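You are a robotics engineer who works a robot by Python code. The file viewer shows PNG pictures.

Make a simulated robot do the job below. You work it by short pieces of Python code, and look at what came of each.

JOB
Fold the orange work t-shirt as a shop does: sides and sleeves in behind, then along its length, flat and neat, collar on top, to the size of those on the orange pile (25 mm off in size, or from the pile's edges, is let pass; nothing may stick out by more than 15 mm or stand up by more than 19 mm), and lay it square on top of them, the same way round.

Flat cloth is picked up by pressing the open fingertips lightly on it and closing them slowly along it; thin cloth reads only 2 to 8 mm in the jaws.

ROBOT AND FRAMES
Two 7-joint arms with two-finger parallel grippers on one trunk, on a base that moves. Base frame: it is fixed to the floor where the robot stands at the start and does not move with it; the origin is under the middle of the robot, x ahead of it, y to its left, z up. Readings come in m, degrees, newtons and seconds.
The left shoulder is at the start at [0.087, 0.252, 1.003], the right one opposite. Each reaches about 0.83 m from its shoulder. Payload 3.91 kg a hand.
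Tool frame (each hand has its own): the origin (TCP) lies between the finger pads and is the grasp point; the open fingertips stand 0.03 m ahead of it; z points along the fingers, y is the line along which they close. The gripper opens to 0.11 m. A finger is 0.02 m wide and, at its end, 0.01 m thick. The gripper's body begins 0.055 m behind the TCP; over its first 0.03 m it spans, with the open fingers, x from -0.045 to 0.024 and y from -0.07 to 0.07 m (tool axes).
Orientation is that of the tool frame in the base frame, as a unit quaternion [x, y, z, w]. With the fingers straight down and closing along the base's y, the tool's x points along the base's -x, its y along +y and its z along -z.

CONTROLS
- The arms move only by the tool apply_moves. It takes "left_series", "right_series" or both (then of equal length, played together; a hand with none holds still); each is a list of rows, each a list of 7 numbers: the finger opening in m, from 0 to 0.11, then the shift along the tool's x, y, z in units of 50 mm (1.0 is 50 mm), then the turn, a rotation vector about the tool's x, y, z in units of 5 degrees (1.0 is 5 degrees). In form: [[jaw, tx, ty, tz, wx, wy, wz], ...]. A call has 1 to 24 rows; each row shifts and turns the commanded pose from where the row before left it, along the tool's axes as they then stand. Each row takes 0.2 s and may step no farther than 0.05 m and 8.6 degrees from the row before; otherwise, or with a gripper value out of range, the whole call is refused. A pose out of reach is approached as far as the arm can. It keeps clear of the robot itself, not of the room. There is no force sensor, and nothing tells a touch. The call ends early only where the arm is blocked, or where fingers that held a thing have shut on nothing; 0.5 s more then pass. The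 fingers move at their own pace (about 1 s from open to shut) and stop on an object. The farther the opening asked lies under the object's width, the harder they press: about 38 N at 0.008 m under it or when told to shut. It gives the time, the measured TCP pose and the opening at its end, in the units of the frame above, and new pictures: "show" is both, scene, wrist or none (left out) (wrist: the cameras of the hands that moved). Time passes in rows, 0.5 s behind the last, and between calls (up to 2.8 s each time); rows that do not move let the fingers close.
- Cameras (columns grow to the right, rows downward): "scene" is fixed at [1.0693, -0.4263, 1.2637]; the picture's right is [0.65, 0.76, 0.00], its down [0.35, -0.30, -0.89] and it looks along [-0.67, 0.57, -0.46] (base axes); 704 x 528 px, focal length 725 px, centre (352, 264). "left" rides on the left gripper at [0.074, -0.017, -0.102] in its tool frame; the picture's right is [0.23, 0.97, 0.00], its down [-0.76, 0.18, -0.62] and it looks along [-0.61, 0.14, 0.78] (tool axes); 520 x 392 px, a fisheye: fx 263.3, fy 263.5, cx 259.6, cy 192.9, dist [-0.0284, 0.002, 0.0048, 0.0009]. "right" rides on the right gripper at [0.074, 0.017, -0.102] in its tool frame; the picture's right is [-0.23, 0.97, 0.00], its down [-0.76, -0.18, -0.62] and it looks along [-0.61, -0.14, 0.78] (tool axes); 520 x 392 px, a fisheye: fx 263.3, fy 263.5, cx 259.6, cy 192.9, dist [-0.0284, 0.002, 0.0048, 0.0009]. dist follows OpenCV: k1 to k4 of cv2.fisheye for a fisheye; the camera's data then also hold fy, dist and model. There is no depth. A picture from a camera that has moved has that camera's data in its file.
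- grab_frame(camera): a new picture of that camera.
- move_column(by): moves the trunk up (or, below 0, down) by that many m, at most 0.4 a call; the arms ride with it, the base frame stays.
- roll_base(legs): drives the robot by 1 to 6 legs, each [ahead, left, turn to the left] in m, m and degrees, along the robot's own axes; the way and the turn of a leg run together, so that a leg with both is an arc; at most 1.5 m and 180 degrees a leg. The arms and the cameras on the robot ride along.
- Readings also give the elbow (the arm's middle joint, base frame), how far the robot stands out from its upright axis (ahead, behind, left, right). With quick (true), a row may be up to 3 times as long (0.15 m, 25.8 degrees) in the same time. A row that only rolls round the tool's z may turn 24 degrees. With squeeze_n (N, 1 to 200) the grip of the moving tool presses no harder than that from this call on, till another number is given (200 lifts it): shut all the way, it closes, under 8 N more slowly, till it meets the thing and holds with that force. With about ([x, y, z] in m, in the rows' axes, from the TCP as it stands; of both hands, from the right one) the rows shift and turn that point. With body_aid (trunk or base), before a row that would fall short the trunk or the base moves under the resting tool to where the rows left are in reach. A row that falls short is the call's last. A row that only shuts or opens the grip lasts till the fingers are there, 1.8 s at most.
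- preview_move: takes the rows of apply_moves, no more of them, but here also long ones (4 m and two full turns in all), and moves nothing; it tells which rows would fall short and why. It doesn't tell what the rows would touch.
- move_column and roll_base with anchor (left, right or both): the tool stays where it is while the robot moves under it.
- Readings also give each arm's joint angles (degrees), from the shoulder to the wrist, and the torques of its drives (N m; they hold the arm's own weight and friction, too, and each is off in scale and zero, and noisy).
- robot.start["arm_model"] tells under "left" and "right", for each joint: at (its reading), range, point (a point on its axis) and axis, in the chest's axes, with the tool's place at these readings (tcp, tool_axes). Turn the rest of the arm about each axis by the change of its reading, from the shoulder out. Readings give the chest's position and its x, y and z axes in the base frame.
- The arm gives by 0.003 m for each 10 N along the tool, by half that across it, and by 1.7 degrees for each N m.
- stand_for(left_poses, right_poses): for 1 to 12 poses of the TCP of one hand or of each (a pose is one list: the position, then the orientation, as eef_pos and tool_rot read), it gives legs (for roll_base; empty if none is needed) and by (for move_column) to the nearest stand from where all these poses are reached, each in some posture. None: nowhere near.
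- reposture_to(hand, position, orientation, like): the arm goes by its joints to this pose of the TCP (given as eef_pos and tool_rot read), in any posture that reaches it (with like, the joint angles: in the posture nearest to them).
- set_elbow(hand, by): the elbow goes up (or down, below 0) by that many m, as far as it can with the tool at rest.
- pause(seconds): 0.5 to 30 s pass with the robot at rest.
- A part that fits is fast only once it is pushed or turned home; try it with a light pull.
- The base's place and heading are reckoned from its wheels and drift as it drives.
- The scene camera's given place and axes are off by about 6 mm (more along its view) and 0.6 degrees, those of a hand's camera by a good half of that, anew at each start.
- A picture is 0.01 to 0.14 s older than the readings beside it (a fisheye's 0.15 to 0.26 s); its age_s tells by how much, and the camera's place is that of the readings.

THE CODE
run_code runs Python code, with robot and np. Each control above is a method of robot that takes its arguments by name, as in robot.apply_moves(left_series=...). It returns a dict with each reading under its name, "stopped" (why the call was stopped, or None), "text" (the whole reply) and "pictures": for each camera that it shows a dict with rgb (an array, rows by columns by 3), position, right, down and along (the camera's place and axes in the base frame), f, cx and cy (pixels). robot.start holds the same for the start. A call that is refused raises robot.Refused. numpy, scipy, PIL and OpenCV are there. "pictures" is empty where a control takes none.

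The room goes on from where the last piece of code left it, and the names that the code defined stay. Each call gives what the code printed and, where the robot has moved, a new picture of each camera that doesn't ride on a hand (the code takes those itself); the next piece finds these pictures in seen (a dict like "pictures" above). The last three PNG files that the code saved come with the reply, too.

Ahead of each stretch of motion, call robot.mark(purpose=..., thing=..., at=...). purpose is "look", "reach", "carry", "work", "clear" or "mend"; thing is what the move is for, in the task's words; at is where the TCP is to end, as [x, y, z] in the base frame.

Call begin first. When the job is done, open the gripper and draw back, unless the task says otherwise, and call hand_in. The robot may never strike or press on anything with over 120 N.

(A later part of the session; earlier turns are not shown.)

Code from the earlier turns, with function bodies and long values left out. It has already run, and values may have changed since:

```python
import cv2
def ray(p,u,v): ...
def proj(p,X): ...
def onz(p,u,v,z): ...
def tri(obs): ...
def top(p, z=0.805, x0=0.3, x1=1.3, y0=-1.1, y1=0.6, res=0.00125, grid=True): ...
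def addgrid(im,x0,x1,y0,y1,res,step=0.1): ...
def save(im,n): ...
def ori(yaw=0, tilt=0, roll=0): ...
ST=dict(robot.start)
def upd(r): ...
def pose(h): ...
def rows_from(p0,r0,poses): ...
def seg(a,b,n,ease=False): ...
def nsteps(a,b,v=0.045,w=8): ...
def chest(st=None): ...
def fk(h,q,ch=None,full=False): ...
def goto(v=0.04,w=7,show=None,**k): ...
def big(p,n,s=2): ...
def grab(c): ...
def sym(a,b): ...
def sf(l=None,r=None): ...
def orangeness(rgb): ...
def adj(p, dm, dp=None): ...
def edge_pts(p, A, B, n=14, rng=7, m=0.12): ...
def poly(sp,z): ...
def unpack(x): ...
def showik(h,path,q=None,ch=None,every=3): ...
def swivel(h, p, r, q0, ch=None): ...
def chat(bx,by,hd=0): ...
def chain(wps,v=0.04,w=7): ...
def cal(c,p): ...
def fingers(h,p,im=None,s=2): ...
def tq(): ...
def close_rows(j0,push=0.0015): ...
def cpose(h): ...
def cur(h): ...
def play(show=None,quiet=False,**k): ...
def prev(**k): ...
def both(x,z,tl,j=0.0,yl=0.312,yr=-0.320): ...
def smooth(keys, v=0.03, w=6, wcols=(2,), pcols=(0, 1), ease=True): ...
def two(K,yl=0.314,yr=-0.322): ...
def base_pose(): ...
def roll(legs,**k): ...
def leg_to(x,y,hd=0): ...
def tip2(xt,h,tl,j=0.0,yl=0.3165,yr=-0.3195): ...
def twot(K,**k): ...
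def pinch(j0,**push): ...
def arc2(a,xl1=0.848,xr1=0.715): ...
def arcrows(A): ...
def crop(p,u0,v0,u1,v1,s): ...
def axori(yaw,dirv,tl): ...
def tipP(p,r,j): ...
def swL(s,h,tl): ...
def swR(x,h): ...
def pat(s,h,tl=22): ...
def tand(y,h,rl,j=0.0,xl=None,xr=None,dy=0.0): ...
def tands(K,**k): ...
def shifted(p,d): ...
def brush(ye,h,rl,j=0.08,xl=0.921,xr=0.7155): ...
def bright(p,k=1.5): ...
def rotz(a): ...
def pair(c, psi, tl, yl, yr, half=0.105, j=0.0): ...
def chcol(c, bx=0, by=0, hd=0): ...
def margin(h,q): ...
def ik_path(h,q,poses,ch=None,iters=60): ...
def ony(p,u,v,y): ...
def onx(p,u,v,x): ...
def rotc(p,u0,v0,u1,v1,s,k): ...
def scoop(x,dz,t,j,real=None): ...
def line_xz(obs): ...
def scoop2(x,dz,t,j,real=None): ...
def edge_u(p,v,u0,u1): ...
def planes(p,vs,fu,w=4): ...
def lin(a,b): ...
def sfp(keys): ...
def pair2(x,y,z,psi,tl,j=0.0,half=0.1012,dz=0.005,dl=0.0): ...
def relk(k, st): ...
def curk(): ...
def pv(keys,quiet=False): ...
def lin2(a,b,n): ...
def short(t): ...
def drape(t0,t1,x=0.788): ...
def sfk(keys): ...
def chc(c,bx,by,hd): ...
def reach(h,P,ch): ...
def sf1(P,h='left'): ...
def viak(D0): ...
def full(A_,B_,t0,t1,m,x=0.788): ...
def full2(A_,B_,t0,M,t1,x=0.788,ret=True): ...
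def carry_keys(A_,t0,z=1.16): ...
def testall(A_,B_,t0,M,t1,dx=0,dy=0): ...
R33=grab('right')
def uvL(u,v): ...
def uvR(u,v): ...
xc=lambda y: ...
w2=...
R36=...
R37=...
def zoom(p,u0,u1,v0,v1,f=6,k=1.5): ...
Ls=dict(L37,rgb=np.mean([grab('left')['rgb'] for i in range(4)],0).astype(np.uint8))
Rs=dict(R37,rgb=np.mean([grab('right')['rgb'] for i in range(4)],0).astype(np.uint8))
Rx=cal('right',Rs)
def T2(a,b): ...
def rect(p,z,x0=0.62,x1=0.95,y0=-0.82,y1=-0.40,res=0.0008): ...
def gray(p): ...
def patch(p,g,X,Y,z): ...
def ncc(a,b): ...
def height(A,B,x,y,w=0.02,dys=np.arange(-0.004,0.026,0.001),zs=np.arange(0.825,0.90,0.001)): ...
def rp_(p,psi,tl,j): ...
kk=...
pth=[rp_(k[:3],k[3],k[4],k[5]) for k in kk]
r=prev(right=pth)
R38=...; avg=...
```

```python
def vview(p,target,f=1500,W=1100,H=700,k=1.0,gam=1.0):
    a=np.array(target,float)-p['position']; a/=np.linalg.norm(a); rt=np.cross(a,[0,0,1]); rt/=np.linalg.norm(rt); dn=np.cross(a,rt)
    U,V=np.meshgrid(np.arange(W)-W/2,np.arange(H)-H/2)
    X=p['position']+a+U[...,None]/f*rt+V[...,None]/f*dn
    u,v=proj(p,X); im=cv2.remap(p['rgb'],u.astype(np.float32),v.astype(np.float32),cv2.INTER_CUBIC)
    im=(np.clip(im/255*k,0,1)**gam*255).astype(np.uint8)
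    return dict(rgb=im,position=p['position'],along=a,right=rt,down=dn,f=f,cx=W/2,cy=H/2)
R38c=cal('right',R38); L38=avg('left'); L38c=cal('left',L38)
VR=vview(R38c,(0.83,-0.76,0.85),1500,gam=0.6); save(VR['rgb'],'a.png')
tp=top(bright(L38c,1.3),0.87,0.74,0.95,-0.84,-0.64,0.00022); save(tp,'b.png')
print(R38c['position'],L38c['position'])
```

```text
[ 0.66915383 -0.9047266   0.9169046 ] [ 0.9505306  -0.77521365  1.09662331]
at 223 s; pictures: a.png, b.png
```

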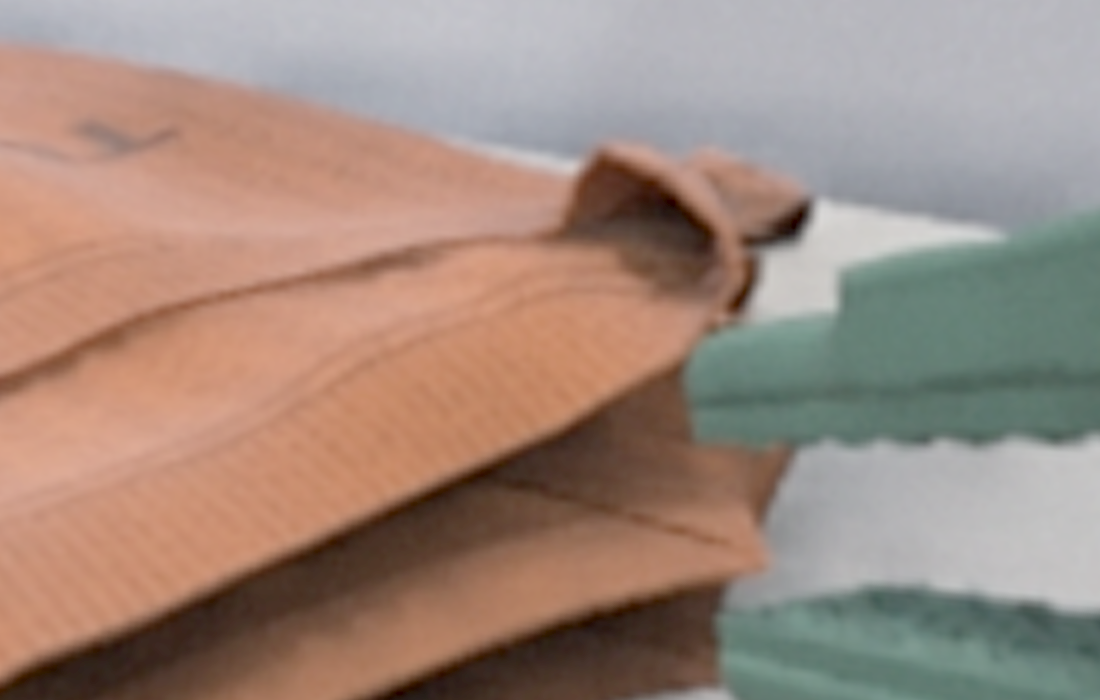

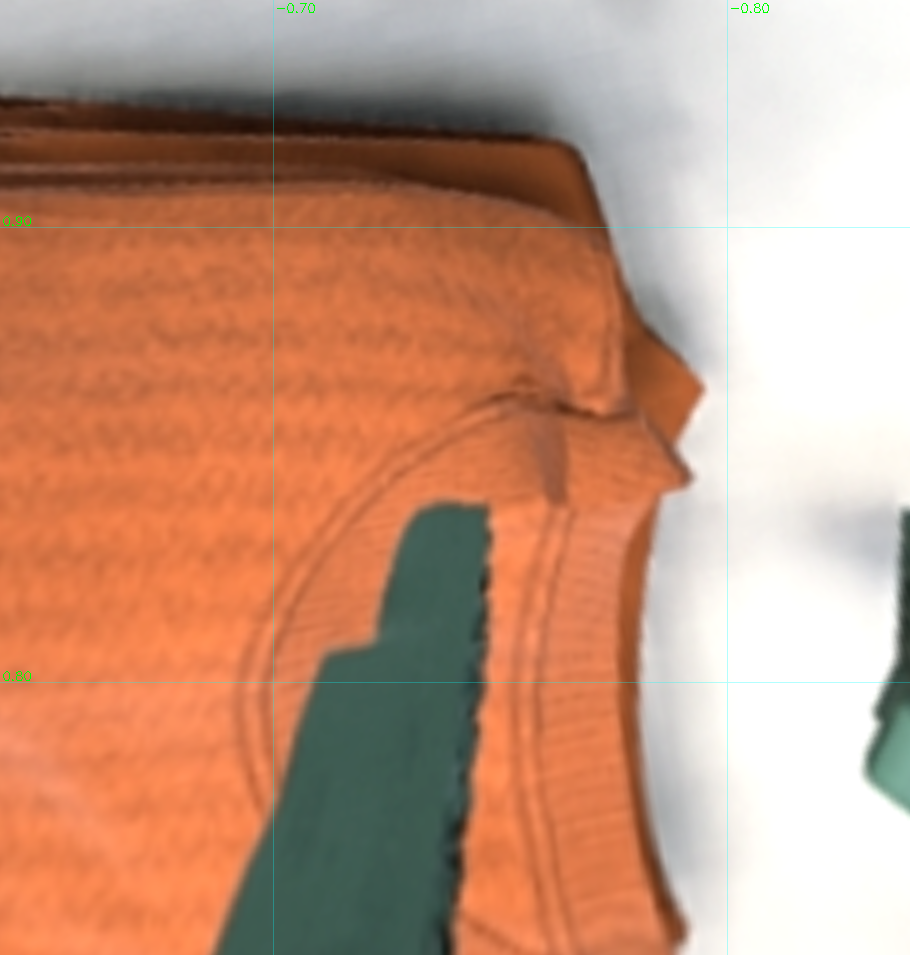

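```python
def tl_(u,v,z=0.87,x1=0.95,y1=-0.64,res=0.00022,p=None):
    p=p or L38c; a,b=proj(p,[x1-v*res,y1-u*res,z]); return (p,float(a),float(b))
for nm,a,b in [('arch top',(565,500),(612,145)),('arch foot',(542,500),(565,228)),('neck pt',(692,478),(725,322)),('shoulder seam at neck',(612,412),(808,205)),('shoulder ridge',(565,400),(712,150)),('pile neck',(703,388),(765,565)),('back rib edge mid',(620,620),(400,505)),('front rib mid',(237,700),(0,268))]:
    print(nm,tri([tl_(*a),(VR,*b)]))
print('T',onx(VR,130,140,0.855) if False else [onz(VR,110,140,z).round(3) for z in (0.85,0.855,0.86)])
VW=vview(R38c,(0.78,-0.70,0.85),700,gam=0.6); save(VW['rgb'],'a.png')
```

```text
arch top (array([ 0.8431, -0.7632,  0.8792]), array([0.002, 0.002]))
arch foot (array([ 0.8375, -0.758 ,  0.8668]), array([0.0013, 0.0013]))
neck pt (array([ 0.8373, -0.7905,  0.858 ]), array([0.0032, 0.0032]))
shoulder seam at neck (array([ 0.8623, -0.7785,  0.8709]), array([0.0045, 0.0045]))
shoulder ridge (array([ 0.8643, -0.7644,  0.8765]), array([0.0003, 0.0003]))
pile neck (array([ 0.8437, -0.7957,  0.8201]), array([0.0038, 0.0038]))
back rib edge mid (array([ 0.7917, -0.7736,  0.8392]), array([0.0041, 0.0041]))
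front rib mid (array([ 0.7847, -0.6857,  0.8573]), array([0.0025, 0.0025]))
T [array([ 0.895, -0.539,  0.85 ]), array([ 0.878, -0.566,  0.855]), array([ 0.861, -0.593,  0.86 ])]
at 223 s; pictures: a.png
```

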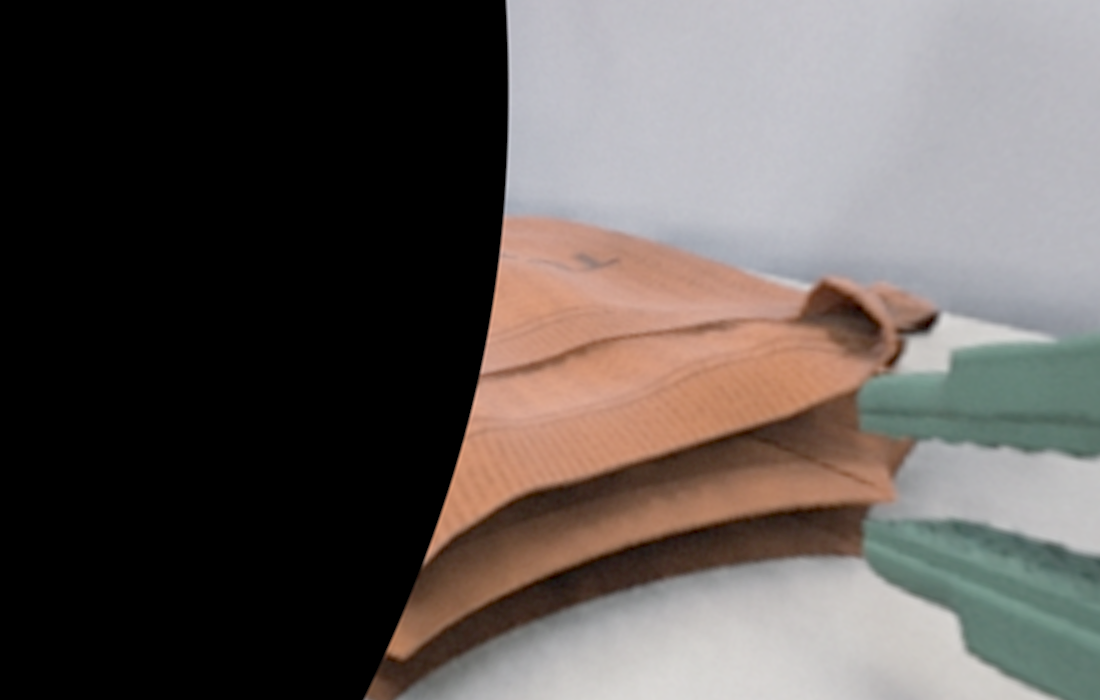

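```python
R38=avg('right',12); R38c=cal('right',R38)
VR2=vview(R38c,(0.82,-0.765,0.84),1700,1200,700,k=1.6,gam=0.5); save(VR2['rgb'],'a.png')
for uv in [(250,560),(400,470),(560,380),(680,300)]: print(uv,onz(VR2,*uv,0.826).round(3))
```

```text
(250, 560) [ 0.77  -0.757  0.826]
(400, 470) [ 0.798 -0.751  0.826]
(560, 380) [ 0.834 -0.744  0.826]
(680, 300) [ 0.874 -0.733  0.826]
at 223 s; pictures: a.png
```

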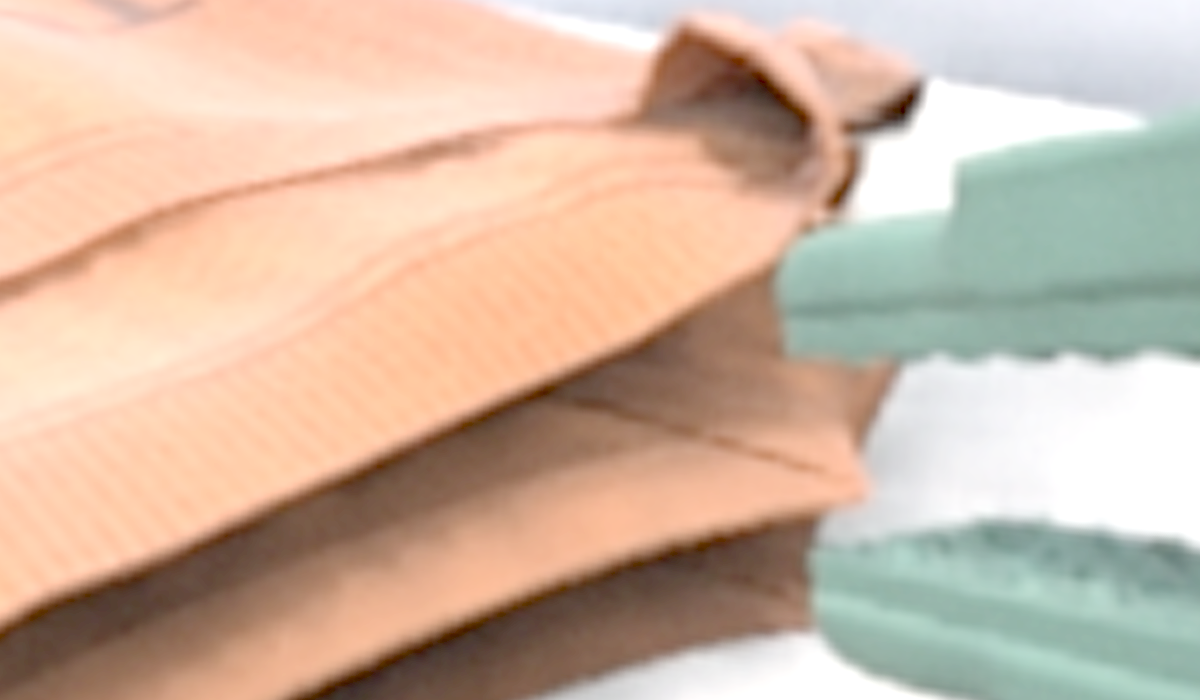

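```python
p,q=pose('left'); o=ST['left_opening']
for s_ in (1,-1):
    t=p+q.apply([0,s_*(o/2+0.005),0.03]); print(t.round(4),np.round(proj(R38c,t),1))
print(onx(R38c,834/2,265/2,0.877),onx(R38c,834/2,383/2,0.875))
def lp_(p,psi,tl,j): return (np.array(p,float),rotz(psi)*ori(-90,tl),j)
kk=smooth([[*cur('left')[0],-92,-3,0.05],[0.866,-0.768,0.945,-92,-3,0.012],[0.862,-0.764,0.905,-92,-3,0.006],[0.862,-0.764,0.882,-92,-3,0.006]],v=0.012,w=6,wcols=(3,4),pcols=(0,1,2))
pth=[lp_(k[:3],k[3],k[4],k[5]) for k in kk]; print(len(pth)); r=prev(left=pth)
```

```text
[ 0.8756 -0.8137  0.9686] [426.  193.6]
[ 0.8777 -0.7526  0.9718] [423.  134.8]
[ 0.877  -0.7507  0.9657] [ 0.875  -0.8125  0.9603]
12
every row is in reach
at 223 s; pictures: scene
```

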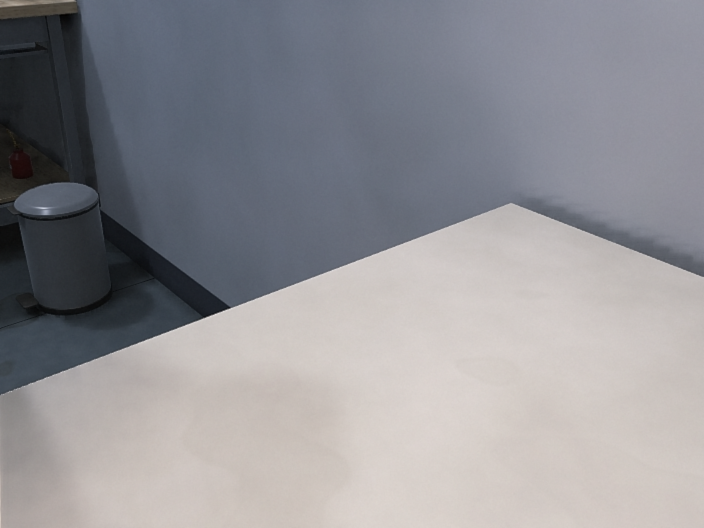

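```python
kk=smooth([[*cur('left')[0],-92,-3],[0.866,-0.769,0.95,-92,-2],[0.862,-0.764,0.91,-92,-1],[0.862,-0.764,0.882,-92,0]],v=0.0105,w=6,wcols=(3,4),pcols=(0,1,2))
pth=[lp_(k[:3],k[3],k[4],0.0) for k in kk]; print(len(pth))
robot.mark(purpose='work',thing='raised shoulder of the folded orange work t-shirt',at=[0.862,-0.764,0.882])
play(left=pth)
R39=avg('right'); R39c=cal('right',R39); L39=avg('left'); L39c=cal('left',L39)
save(vview(R39c,(0.83,-0.76,0.85),1500,gam=0.6)['rgb'],'a.png'); big(L39,'b.png'); print(ST['left_joint torques'])
```

```text
14
left at [ 0.8623 -0.7636  0.883 ] err mm [0.3 0.4 1. ] rot err 0.2 open 0.0 q [99.3, 14.3, -97.4, 57.3, 87.4, -76.6, -106.7] elbow [0.7579, -0.482, 1.145]
t 226.1 chest [0.3057, -0.5637, 1.2105] []
[20.33, -0.25, 6.61, -0.5, -0.19, 0.11, 0.04]
at 226 s; pictures: scene, a.png, b.png
```

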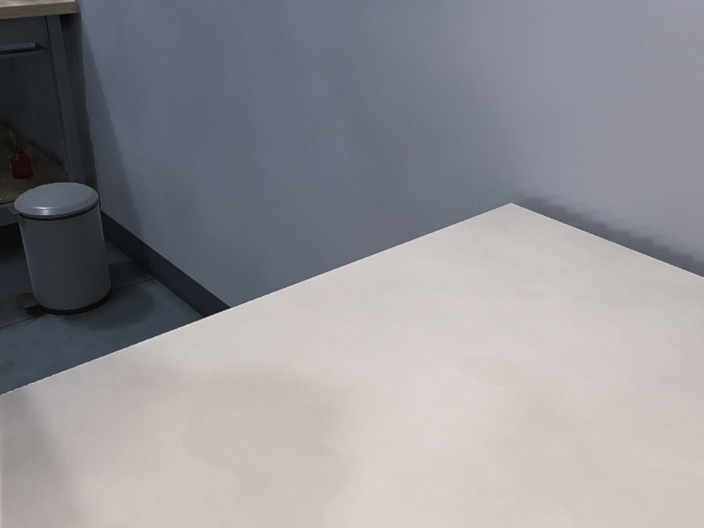

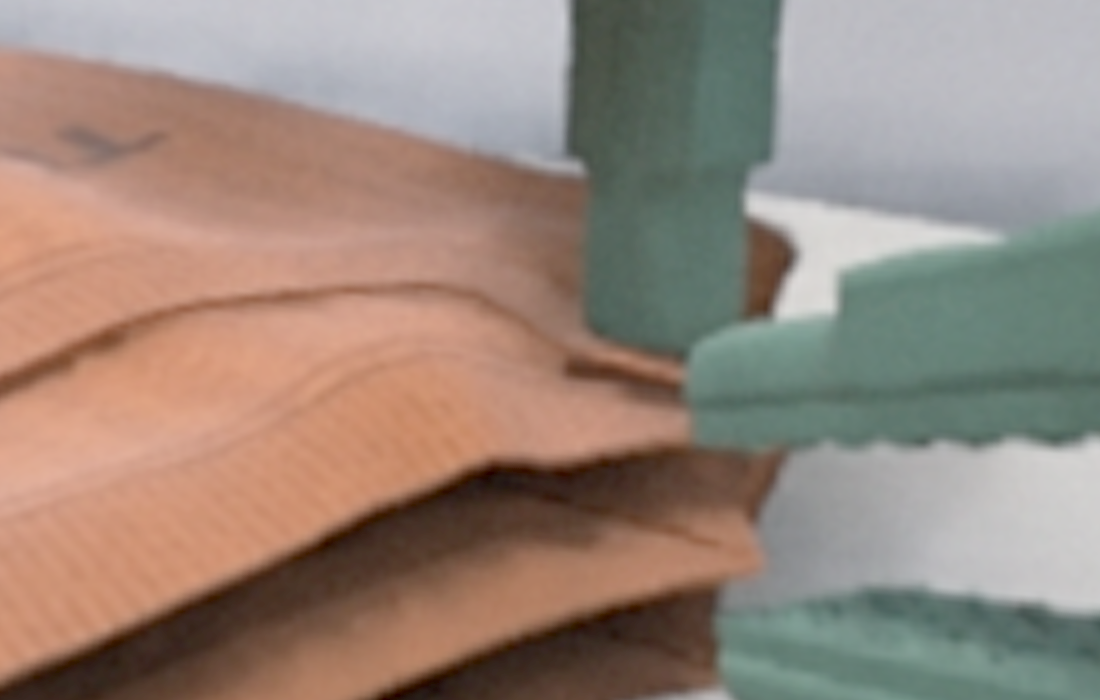

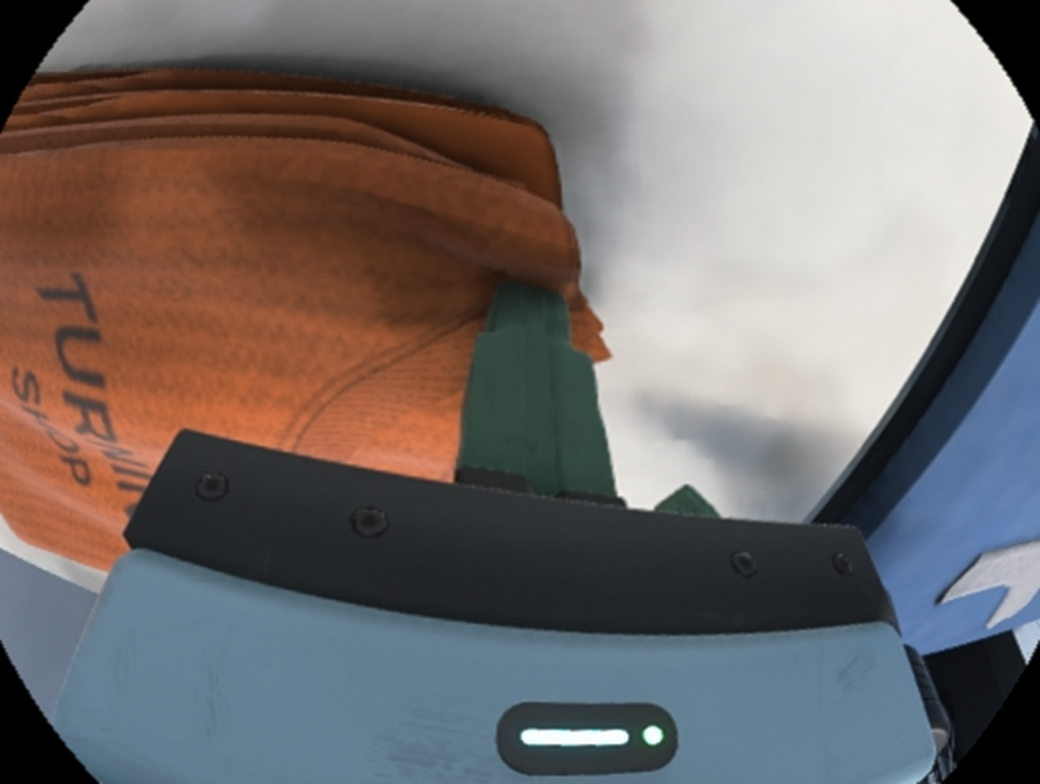

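```python
robot.mark(purpose='clear',thing='shoulder of the folded orange work t-shirt',at=[0.862,-0.764,0.935])
goto(left=lp_((0.862,-0.764,0.935),-92,0,0.0),v=0.012)
R40=avg('right'); R40c=cal('right',R40); L40=avg('left'); L40c=cal('left',L40)
V40=vview(R40c,(0.83,-0.76,0.85),1500,gam=0.6); save(V40['rgb'],'a.png'); big(L40,'b.png')
```

```text
left at [ 0.8616 -0.7633  0.9355] err mm [-0.4  0.7  0.5] rot err 0.2 open 0.0 q [104.0, 16.1, -96.5, 61.5, 89.7, -80.8, -105.0] elbow [0.7639, -0.474, 1.1738]
t 228.0 chest [0.3054, -0.5638, 1.2112] []
at 228 s; pictures: scene, a.png, b.png
```

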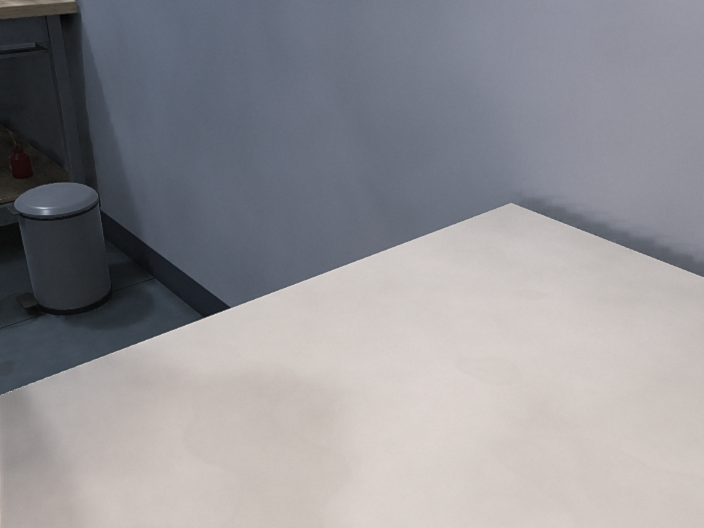

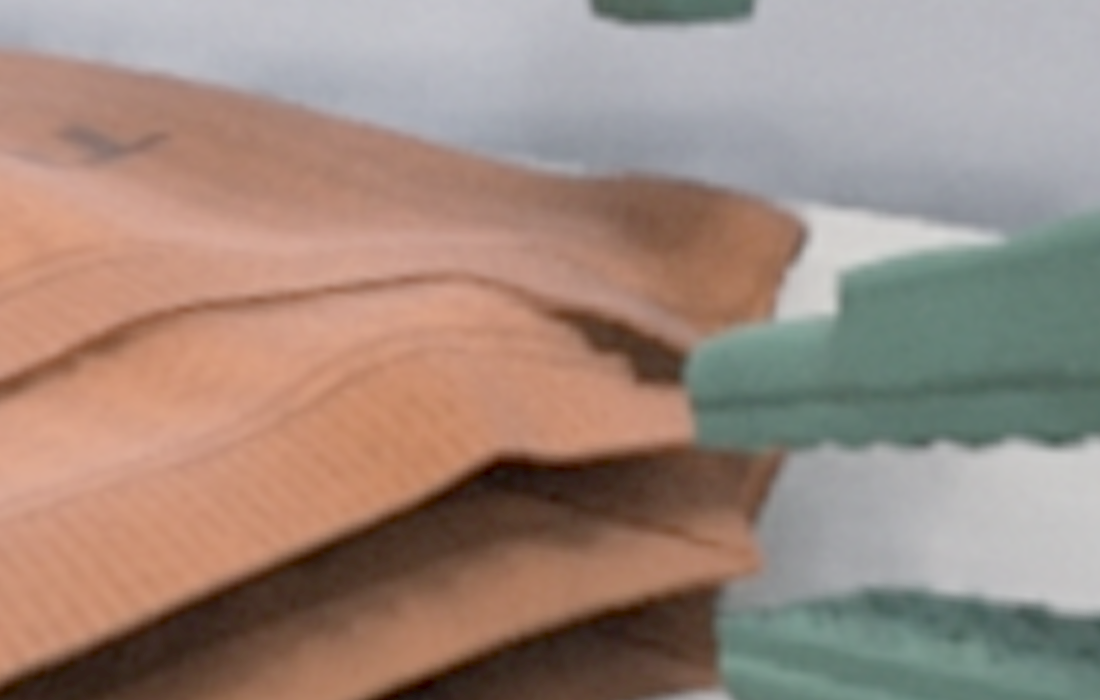

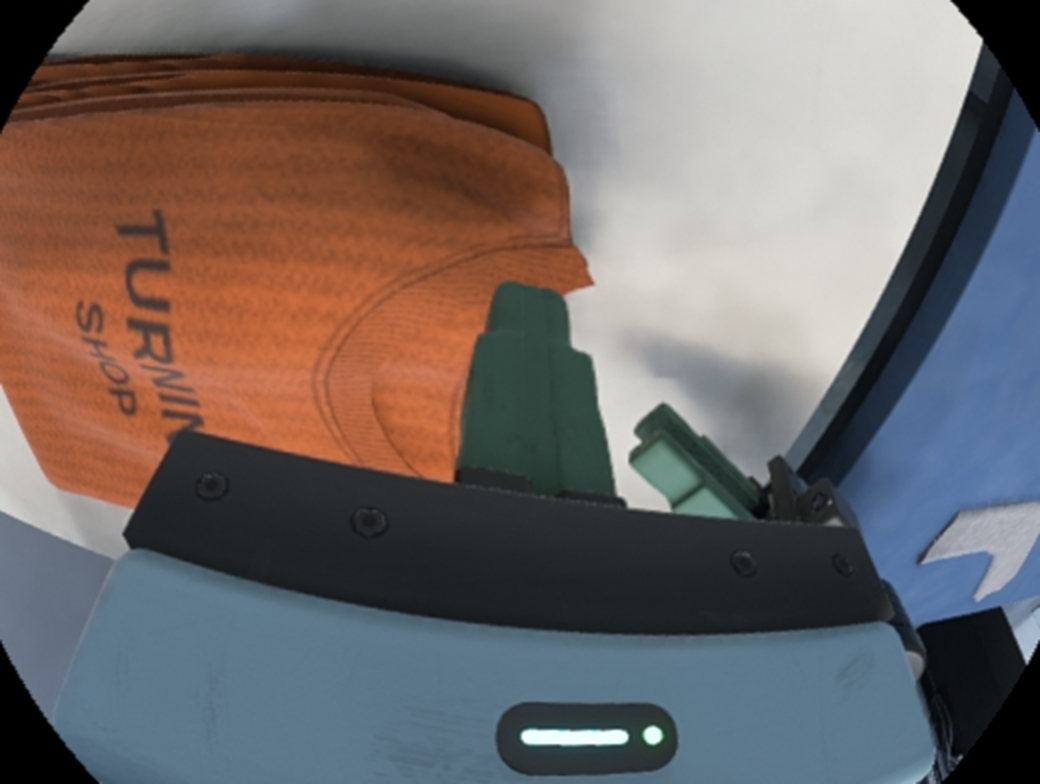

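```python
tp=top(bright(L40c,1.3),0.865,0.72,0.95,-0.83,-0.60,0.00025); save(tp,'b.png')
print('corner',tri([(L40c,562/2,165/2),(V40,805,228)]))
for u,v in [(650,178),(720,190),(570,178),(450,155),(300,105),(150,72),(20,50)]:
    print((u,v),[onx(V40,u,v,x).round(3) for x in (0.88,0.90)])
for u,v in [(450,272),(430,340),(500,458)]: print((u,v),[onx(V40,u,v,x).round(3) for x in (0.815,0.83)])
```

```text
corner (array([ 0.8943, -0.7688,  0.8593]), array([0.0045, 0.0045]))
(650, 178) [array([ 0.88 , -0.739,  0.867]), array([ 0.9  , -0.724,  0.862])]
(720, 190) [array([ 0.88 , -0.755,  0.866]), array([ 0.9  , -0.741,  0.862])]
(570, 178) [array([ 0.88 , -0.72 ,  0.864]), array([ 0.9  , -0.703,  0.859])]
(450, 155) [array([ 0.88 , -0.688,  0.865]), array([ 0.9  , -0.667,  0.86 ])]
(300, 105) [array([ 0.88 , -0.641,  0.871]), array([ 0.9  , -0.616,  0.866])]
(150, 72) [array([ 0.88 , -0.583,  0.873]), array([ 0.9  , -0.552,  0.869])]
(20, 50) [array([ 0.88 , -0.522,  0.874]), array([ 0.9  , -0.485,  0.87 ])]
(450, 272) [array([ 0.815, -0.754,  0.864]), array([ 0.83 , -0.739,  0.858])]
(430, 340) [array([ 0.815, -0.75 ,  0.853]), array([ 0.83 , -0.734,  0.846])]
(500, 458) [array([ 0.815, -0.764,  0.838]), array([ 0.83 , -0.749,  0.83 ])]
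at 228 s; pictures: b.png
```

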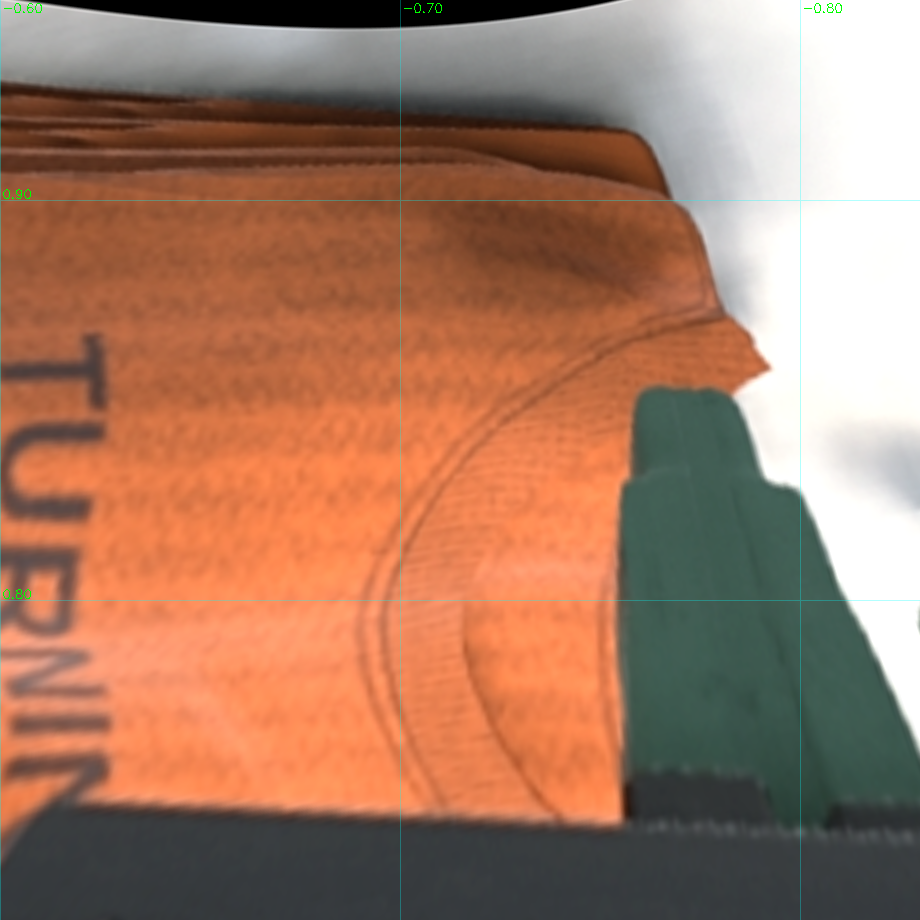

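```python
kr=smooth([[*cur('right')[0],-116,-70,0.015],[0.725,-0.835,0.94,-103,-36,0.06],[0.685,-0.75,0.985,-94,-10,0.10],[0.675,-0.645,0.995,-92,0,0.11]],v=0.03,w=7,wcols=(3,4),pcols=(0,1,2))
n=len(kr); pr=[rp_(k[:3],k[3],k[4],k[5]) for k in kr]
pl=seg(cur('left'),lp_((0.875,-0.53,0.995),-92,0,0.11),n,True); print(n)
r=prev(left=pl,right=pr)
if 'every row' in r['text']:
    robot.mark(purpose='look',thing='folded orange work t-shirt on the pile',at=[0.875,-0.53,0.995])
    play(left=pl,right=pr)
    R41=avg('right',6); R41c=cal('right',R41); L41=avg('left',6); L41c=cal('left',L41)
    w2(L41,R41)
    save(np.hstack([top(L41c,0.867,0.58,1.02,-0.85,-0.35,0.0007),top(R41c,0.86,0.58,1.02,-0.85,-0.35,0.0007)]),'a.png')
```

```text
15
every row is in reach
left at [ 0.8749 -0.5287  0.9948] err mm [-0.1  1.3 -0.2] rot err 0.4 open 0.1098 q [111.4, 57.3, -96.3, 100.8, 90.4, -85.1, -107.3] elbow [0.7649, -0.2401, 1.2088]
right at [ 0.6752 -0.6445  0.9954] err mm [0.2 0.5 0.4] rot err 0.4 open 0.1083 q [117.0, -7.3, -101.3, 87.2, 98.7, -78.0, 63.7] elbow [0.5048, -0.8963, 1.243]
t 231.5 chest [0.3056, -0.5641, 1.2102] []
at 231 s; pictures: scene, w.png, a.png
```

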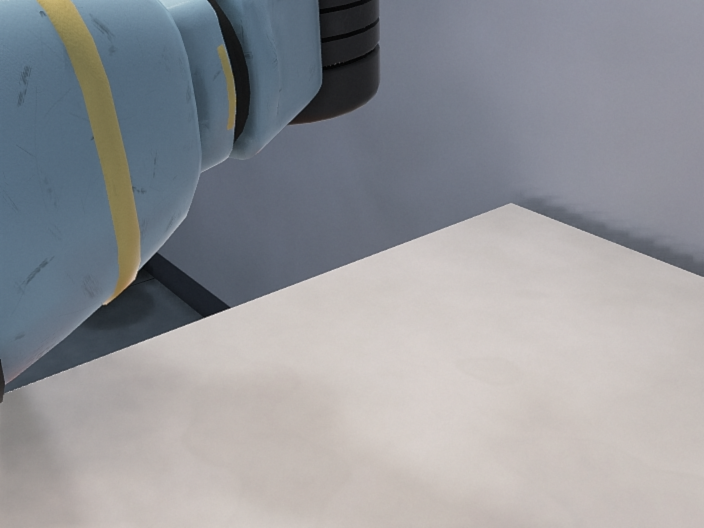

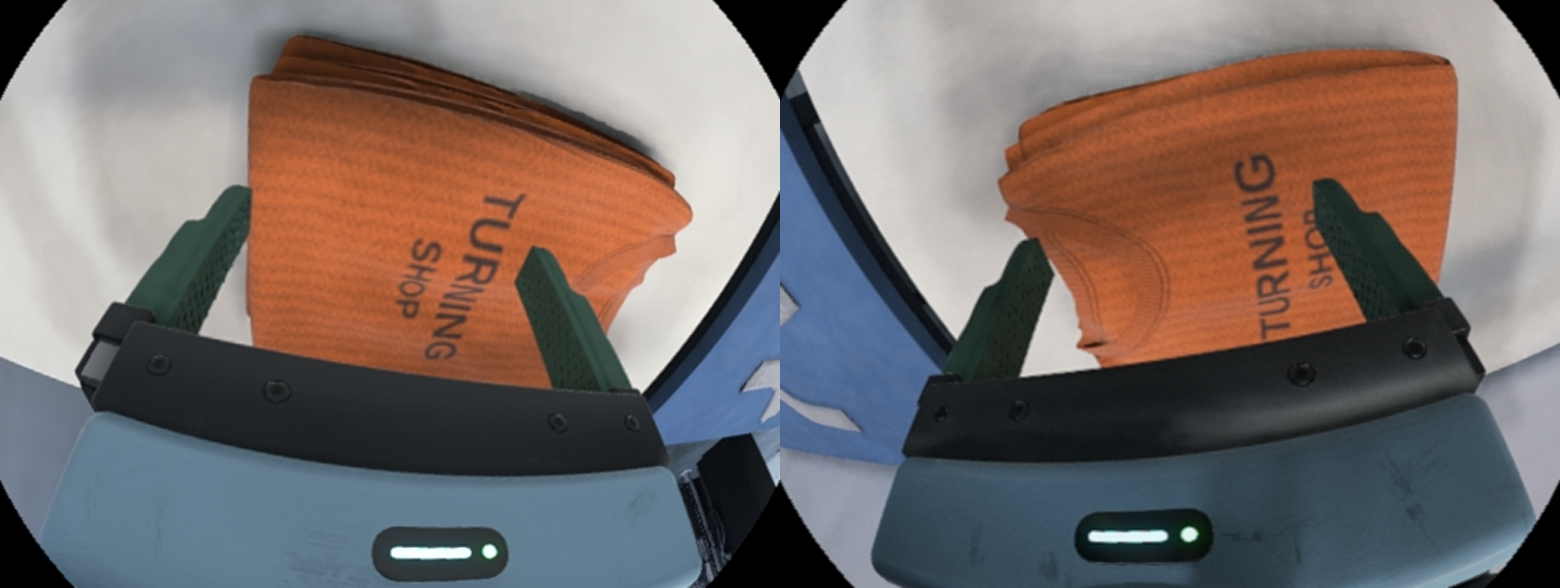

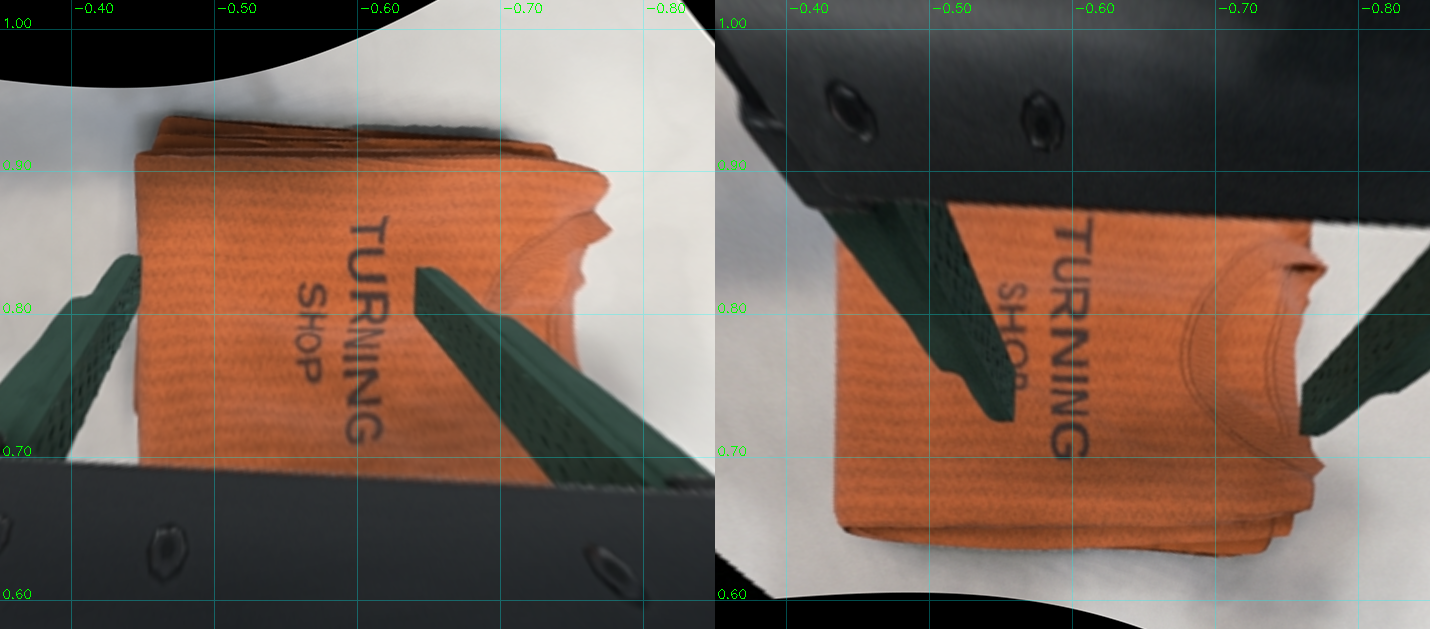

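```python
import matplotlib
matplotlib.use('Agg')
```

```text
Traceback (most recent call last):
  File "code125", line 1, in <module>
    import matplotlib
ModuleNotFoundError: No module named 'matplotlib'
at 231 s; pictures: none, as the robot has not moved
```

```python
def omask(p):
    a=p['rgb'].astype(np.float32); return ((a[...,0]>1.35*a[...,1])&(a[...,0]>40)).astype(np.float32)
def sweep(A,B,dyf,x0=0.63,x1=0.93,y0=-0.80,y1=-0.42,res=0.001,zs=np.arange(0.835,0.895,0.001),sw=9,hp=5):
    xs=np.arange(x1,x0,-res); ys=np.arange(y1,y0,-res); X,Y=np.meshgrid(xs,ys,indexing='ij')
    ga,gb=np.log(A['rgb'][...,0].astype(np.float32)+A['rgb'][...,1]+5),np.log(B['rgb'][...,0].astype(np.float32)+B['rgb'][...,1]+5)
    ma,mb=cv2.erode(omask(A),np.ones((3,3))),cv2.erode(omask(B),np.ones((3,3)))
    G=lambda a,s:cv2.GaussianBlur(a,(0,0),s); out=[];W=[]
    for z in zs:
        a=patch(A,ga,X,Y,z); b=patch(B,gb,X,Y+dyf(X,Y),z); m=(patch(A,ma,X,Y,z)>0.9)&(patch(B,mb,X,Y+dyf(X,Y),z)>0.9); m=m.astype(np.float32)
        w=G(m,hp)+1e-4; a=(G(a*m,0.8)/(G(m,0.8)+1e-4)-G(a*m,hp)/w)*m; b=(G(b*m,0.8)/(G(m,0.8)+1e-4)-G(b*m,hp)/w)*m
        out.append(G(a*b,sw)/np.sqrt(G(a*a,sw)*G(b*b,sw)+1e-12)); W.append(G(m,sw))
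    return np.array(out),np.array(W),X,Y,zs
best=None
for dy in np.arange(0.004,0.018,0.001):
    C,W,X,Y,zs=sweep(L41c,R41c,lambda X,Y:dy+0*X,res=0.001,zs=np.arange(0.845,0.885,0.002))
    ok=W.min(0)>0.8; print(round(dy,3),C.max(0)[ok].mean().round(3),[C.max(0)[ok&(Y>a)&(Y<b)].mean().round(3) for a,b in[(-0.53,-0.44),(-0.63,-0.54),(-0.76,-0.64)]])
```

```text
0.004 0.426 [np.float32(0.601), np.float32(0.336), np.float32(0.521)]
0.005 0.436 [np.float32(0.599), np.float32(0.356), np.float32(0.512)]
0.006 0.455 [np.float32(0.605), np.float32(0.393), np.float32(0.498)]
0.007 0.482 [np.float32(0.62), np.float32(0.435), np.float32(0.499)]
0.008 0.517 [np.float32(0.643), np.float32(0.48), np.float32(0.522)]
0.009 0.557 [np.float32(0.67), np.float32(0.518), np.float32(0.57)]
0.01 0.577 [np.float32(0.687), np.float32(0.526), np.float32(0.616)]
0.011 0.56 [np.float32(0.669), np.float32(0.504), np.float32(0.615)]
0.012 0.516 [np.float32(0.631), np.float32(0.459), np.float32(0.572)]
0.013 0.485 [np.float32(0.619), np.float32(0.424), np.float32(0.532)]
0.014 0.484 [np.float32(0.634), np.float32(0.416), np.float32(0.522)]
0.015 0.484 [np.float32(0.648), np.float32(0.415), np.float32(0.509)]
0.016 0.473 [np.float32(0.649), np.float32(0.407), np.float32(0.483)]
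0.017 0.457 [np.float32(0.641), np.float32(0.393), np.float32(0.456)]
at 231 s; pictures: none, as the robot has not moved
```

```python
def sgm(C,P1=0.03,P2=0.6):
    cost=1-C; tot=np.zeros_like(cost)
    for ax in (1,2):
        for rev in (False,True):
            c=np.moveaxis(cost,ax,0); c=c[::-1] if rev else c; L_=np.zeros_like(c); L_[0]=c[0]
            for i in range(1,len(c)):
                p=L_[i-1]; mn=p.min(0); n_=np.minimum(np.vstack([p[1:],p[-1:]+9]),np.vstack([p[:1]+9,p[:-1]]))+P1
                L_[i]=c[i]+np.minimum(np.minimum(p,n_),mn+P2)-mn
            L_=L_[::-1] if rev else L_; tot+=np.moveaxis(L_,0,ax)
    return tot.argmin(0)
def hmap(A,B,dyf,name='a.png',**k):
    C,W,X,Y,zs=sweep(A,B,dyf,**k); C=C*np.clip(W/0.6,0,1); idx=sgm(C,0.3,8); H=zs[idx]; cc=np.take_along_axis(C,idx[None],0)[0]; ww=np.take_along_axis(W,idx[None],0)[0]
    ok=(ww>0.55)&(cc>0.2)
    col=cv2.applyColorMap(np.clip((H-0.84)/0.045*255,0,255).astype(np.uint8),cv2.COLORMAP_JET)[...,::-1].copy(); col[~ok]=col[~ok]//4
    col=cv2.resize(col,None,fx=3,fy=3,interpolation=cv2.INTER_NEAREST)
    for i in range(10,H.shape[0],20):
        for j in range(10,H.shape[1],20):
            if ok[i,j]: cv2.putText(col,'%d'%round(H[i,j]*1000-800),(3*j-10,3*i+5),cv2.FONT_HERSHEY_SIMPLEX,0.5,(0,0,0),1,cv2.LINE_AA)
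    for i in range(10,H.shape[0],40): cv2.putText(col,'%.2f'%X[i,0],(0,3*i+5),cv2.FONT_HERSHEY_SIMPLEX,0.45,(255,255,255),1)
    for j in range(10,H.shape[1],40): cv2.putText(col,'%.2f'%Y[0,j],(3*j-15,12),cv2.FONT_HERSHEY_SIMPLEX,0.45,(255,255,255),1)
    save(col,name); print('percentiles',np.percentile(H[ok],[5,25,50,75,95,99,100]).round(3)); return H,ok,X,Y
H,ok,X,Y=hmap(L41c,R41c,lambda X,Y:0.010+0*X,sw=6)
H2,ok2,X,Y=hmap(L40c,R41c,lambda X,Y:0.011+0*X,name='b.png',sw=6)
H3,ok3,X,Y=hmap(cal('left',Ls),cal('right',Rs),lambda X,Y:0.011+0*X,name='c.png',sw=6)
```

```text
percentiles [0.835 0.844 0.856 0.86  0.865 0.866 0.866]
percentiles [0.835 0.839 0.852 0.859 0.866 0.87  0.876]
percentiles [0.836 0.841 0.85  0.858 0.867 0.882 0.884]
at 231 s; pictures: a.png, b.png, c.png
```

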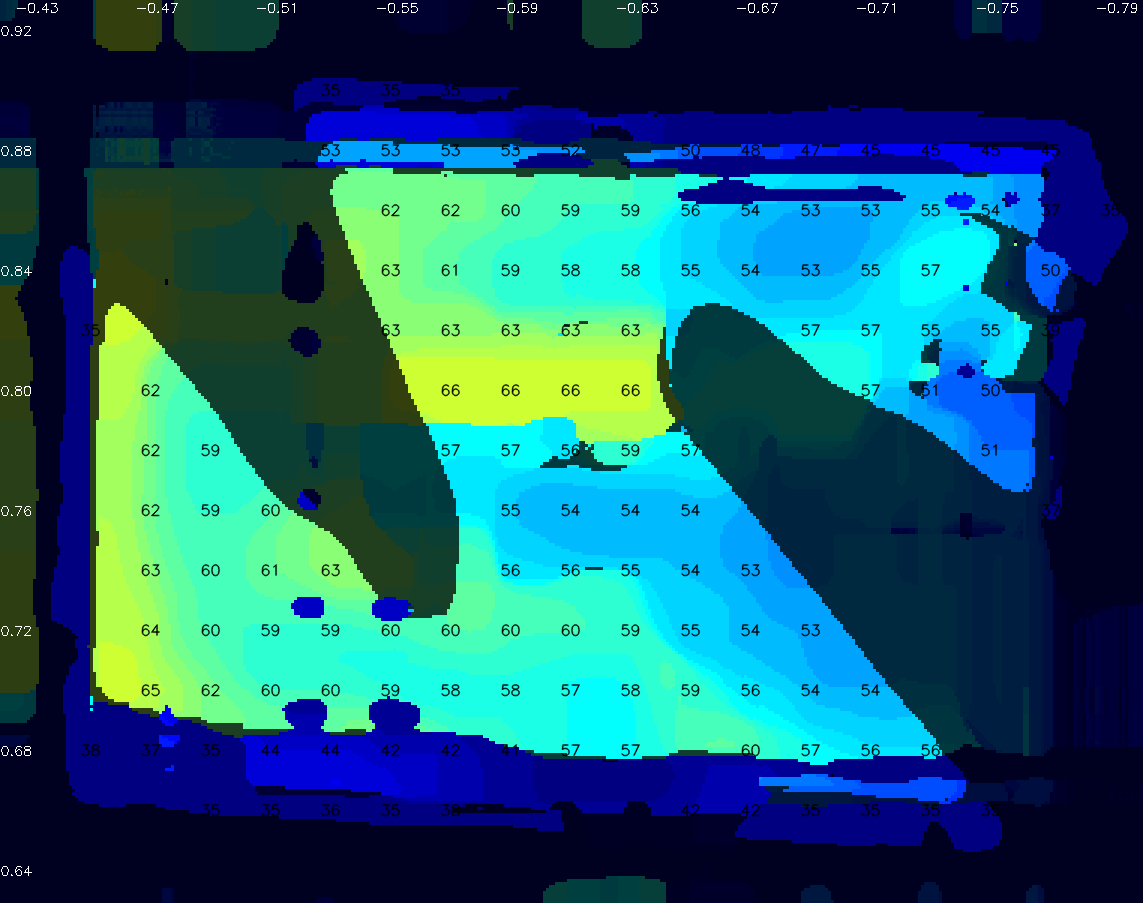

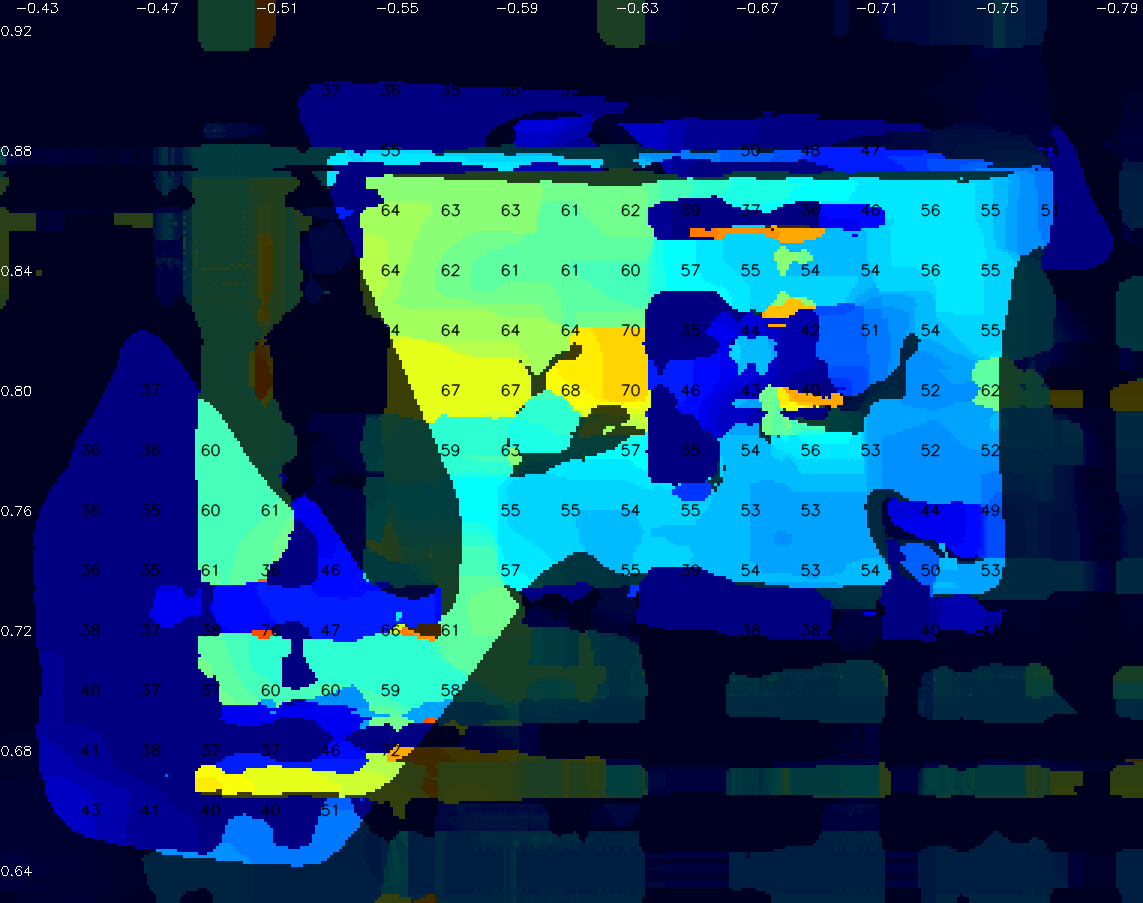

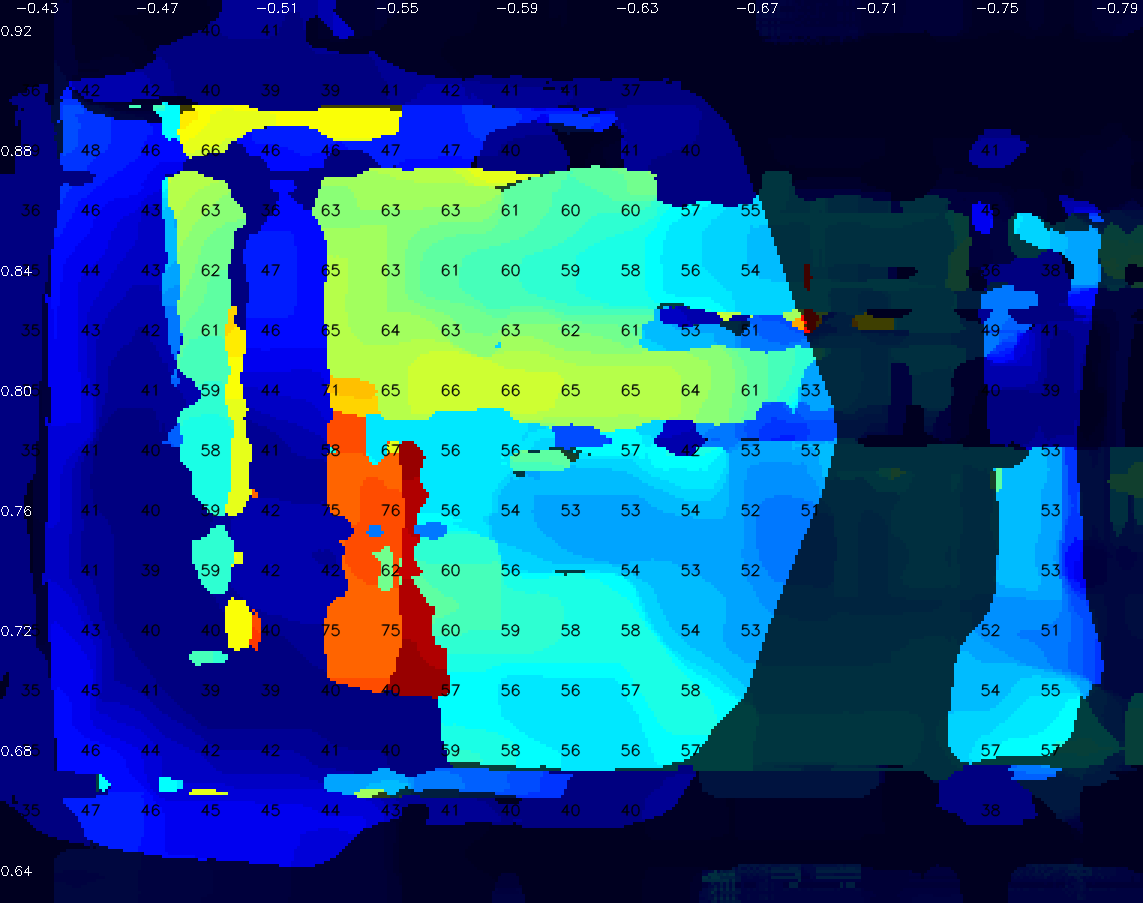

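```python
Rsc=cal('right',Rs)
for dy in [-0.004,-0.002,0,0.002]:
    C,W,X,Y,zs=sweep(R41c,Rsc,lambda X,Y:dy+0*X,x0=0.69,x1=0.73,y0=-0.64,y1=-0.56,sw=8); print(dy,zs[C.mean((1,2)).argmax()],C.mean((1,2)).max())
H4,ok4,X,Y=hmap(R41c,Rsc,lambda X,Y:-0.001+0*X,name='a.png',sw=7)
H5,ok5,X,Y=hmap(L41c,L40c,lambda X,Y:0*X,name='b.png',sw=7)
save(np.hstack([zoom(L41,150,470,15,200,2.4,1.5),zoom(R41,140,460,15,200,2.4,1.5)]),'c.png')
```

```text
-0.004 0.867 0.804981
-0.002 0.864 0.83671355
0 0.861 0.83814186
0.002 0.857 0.85841966
percentiles [0.843 0.855 0.861 0.866 0.87  0.873 0.888]
percentiles [0.848 0.858 0.86  0.864 0.876 0.89  0.895]
at 231 s; pictures: a.png, b.png, c.png
```

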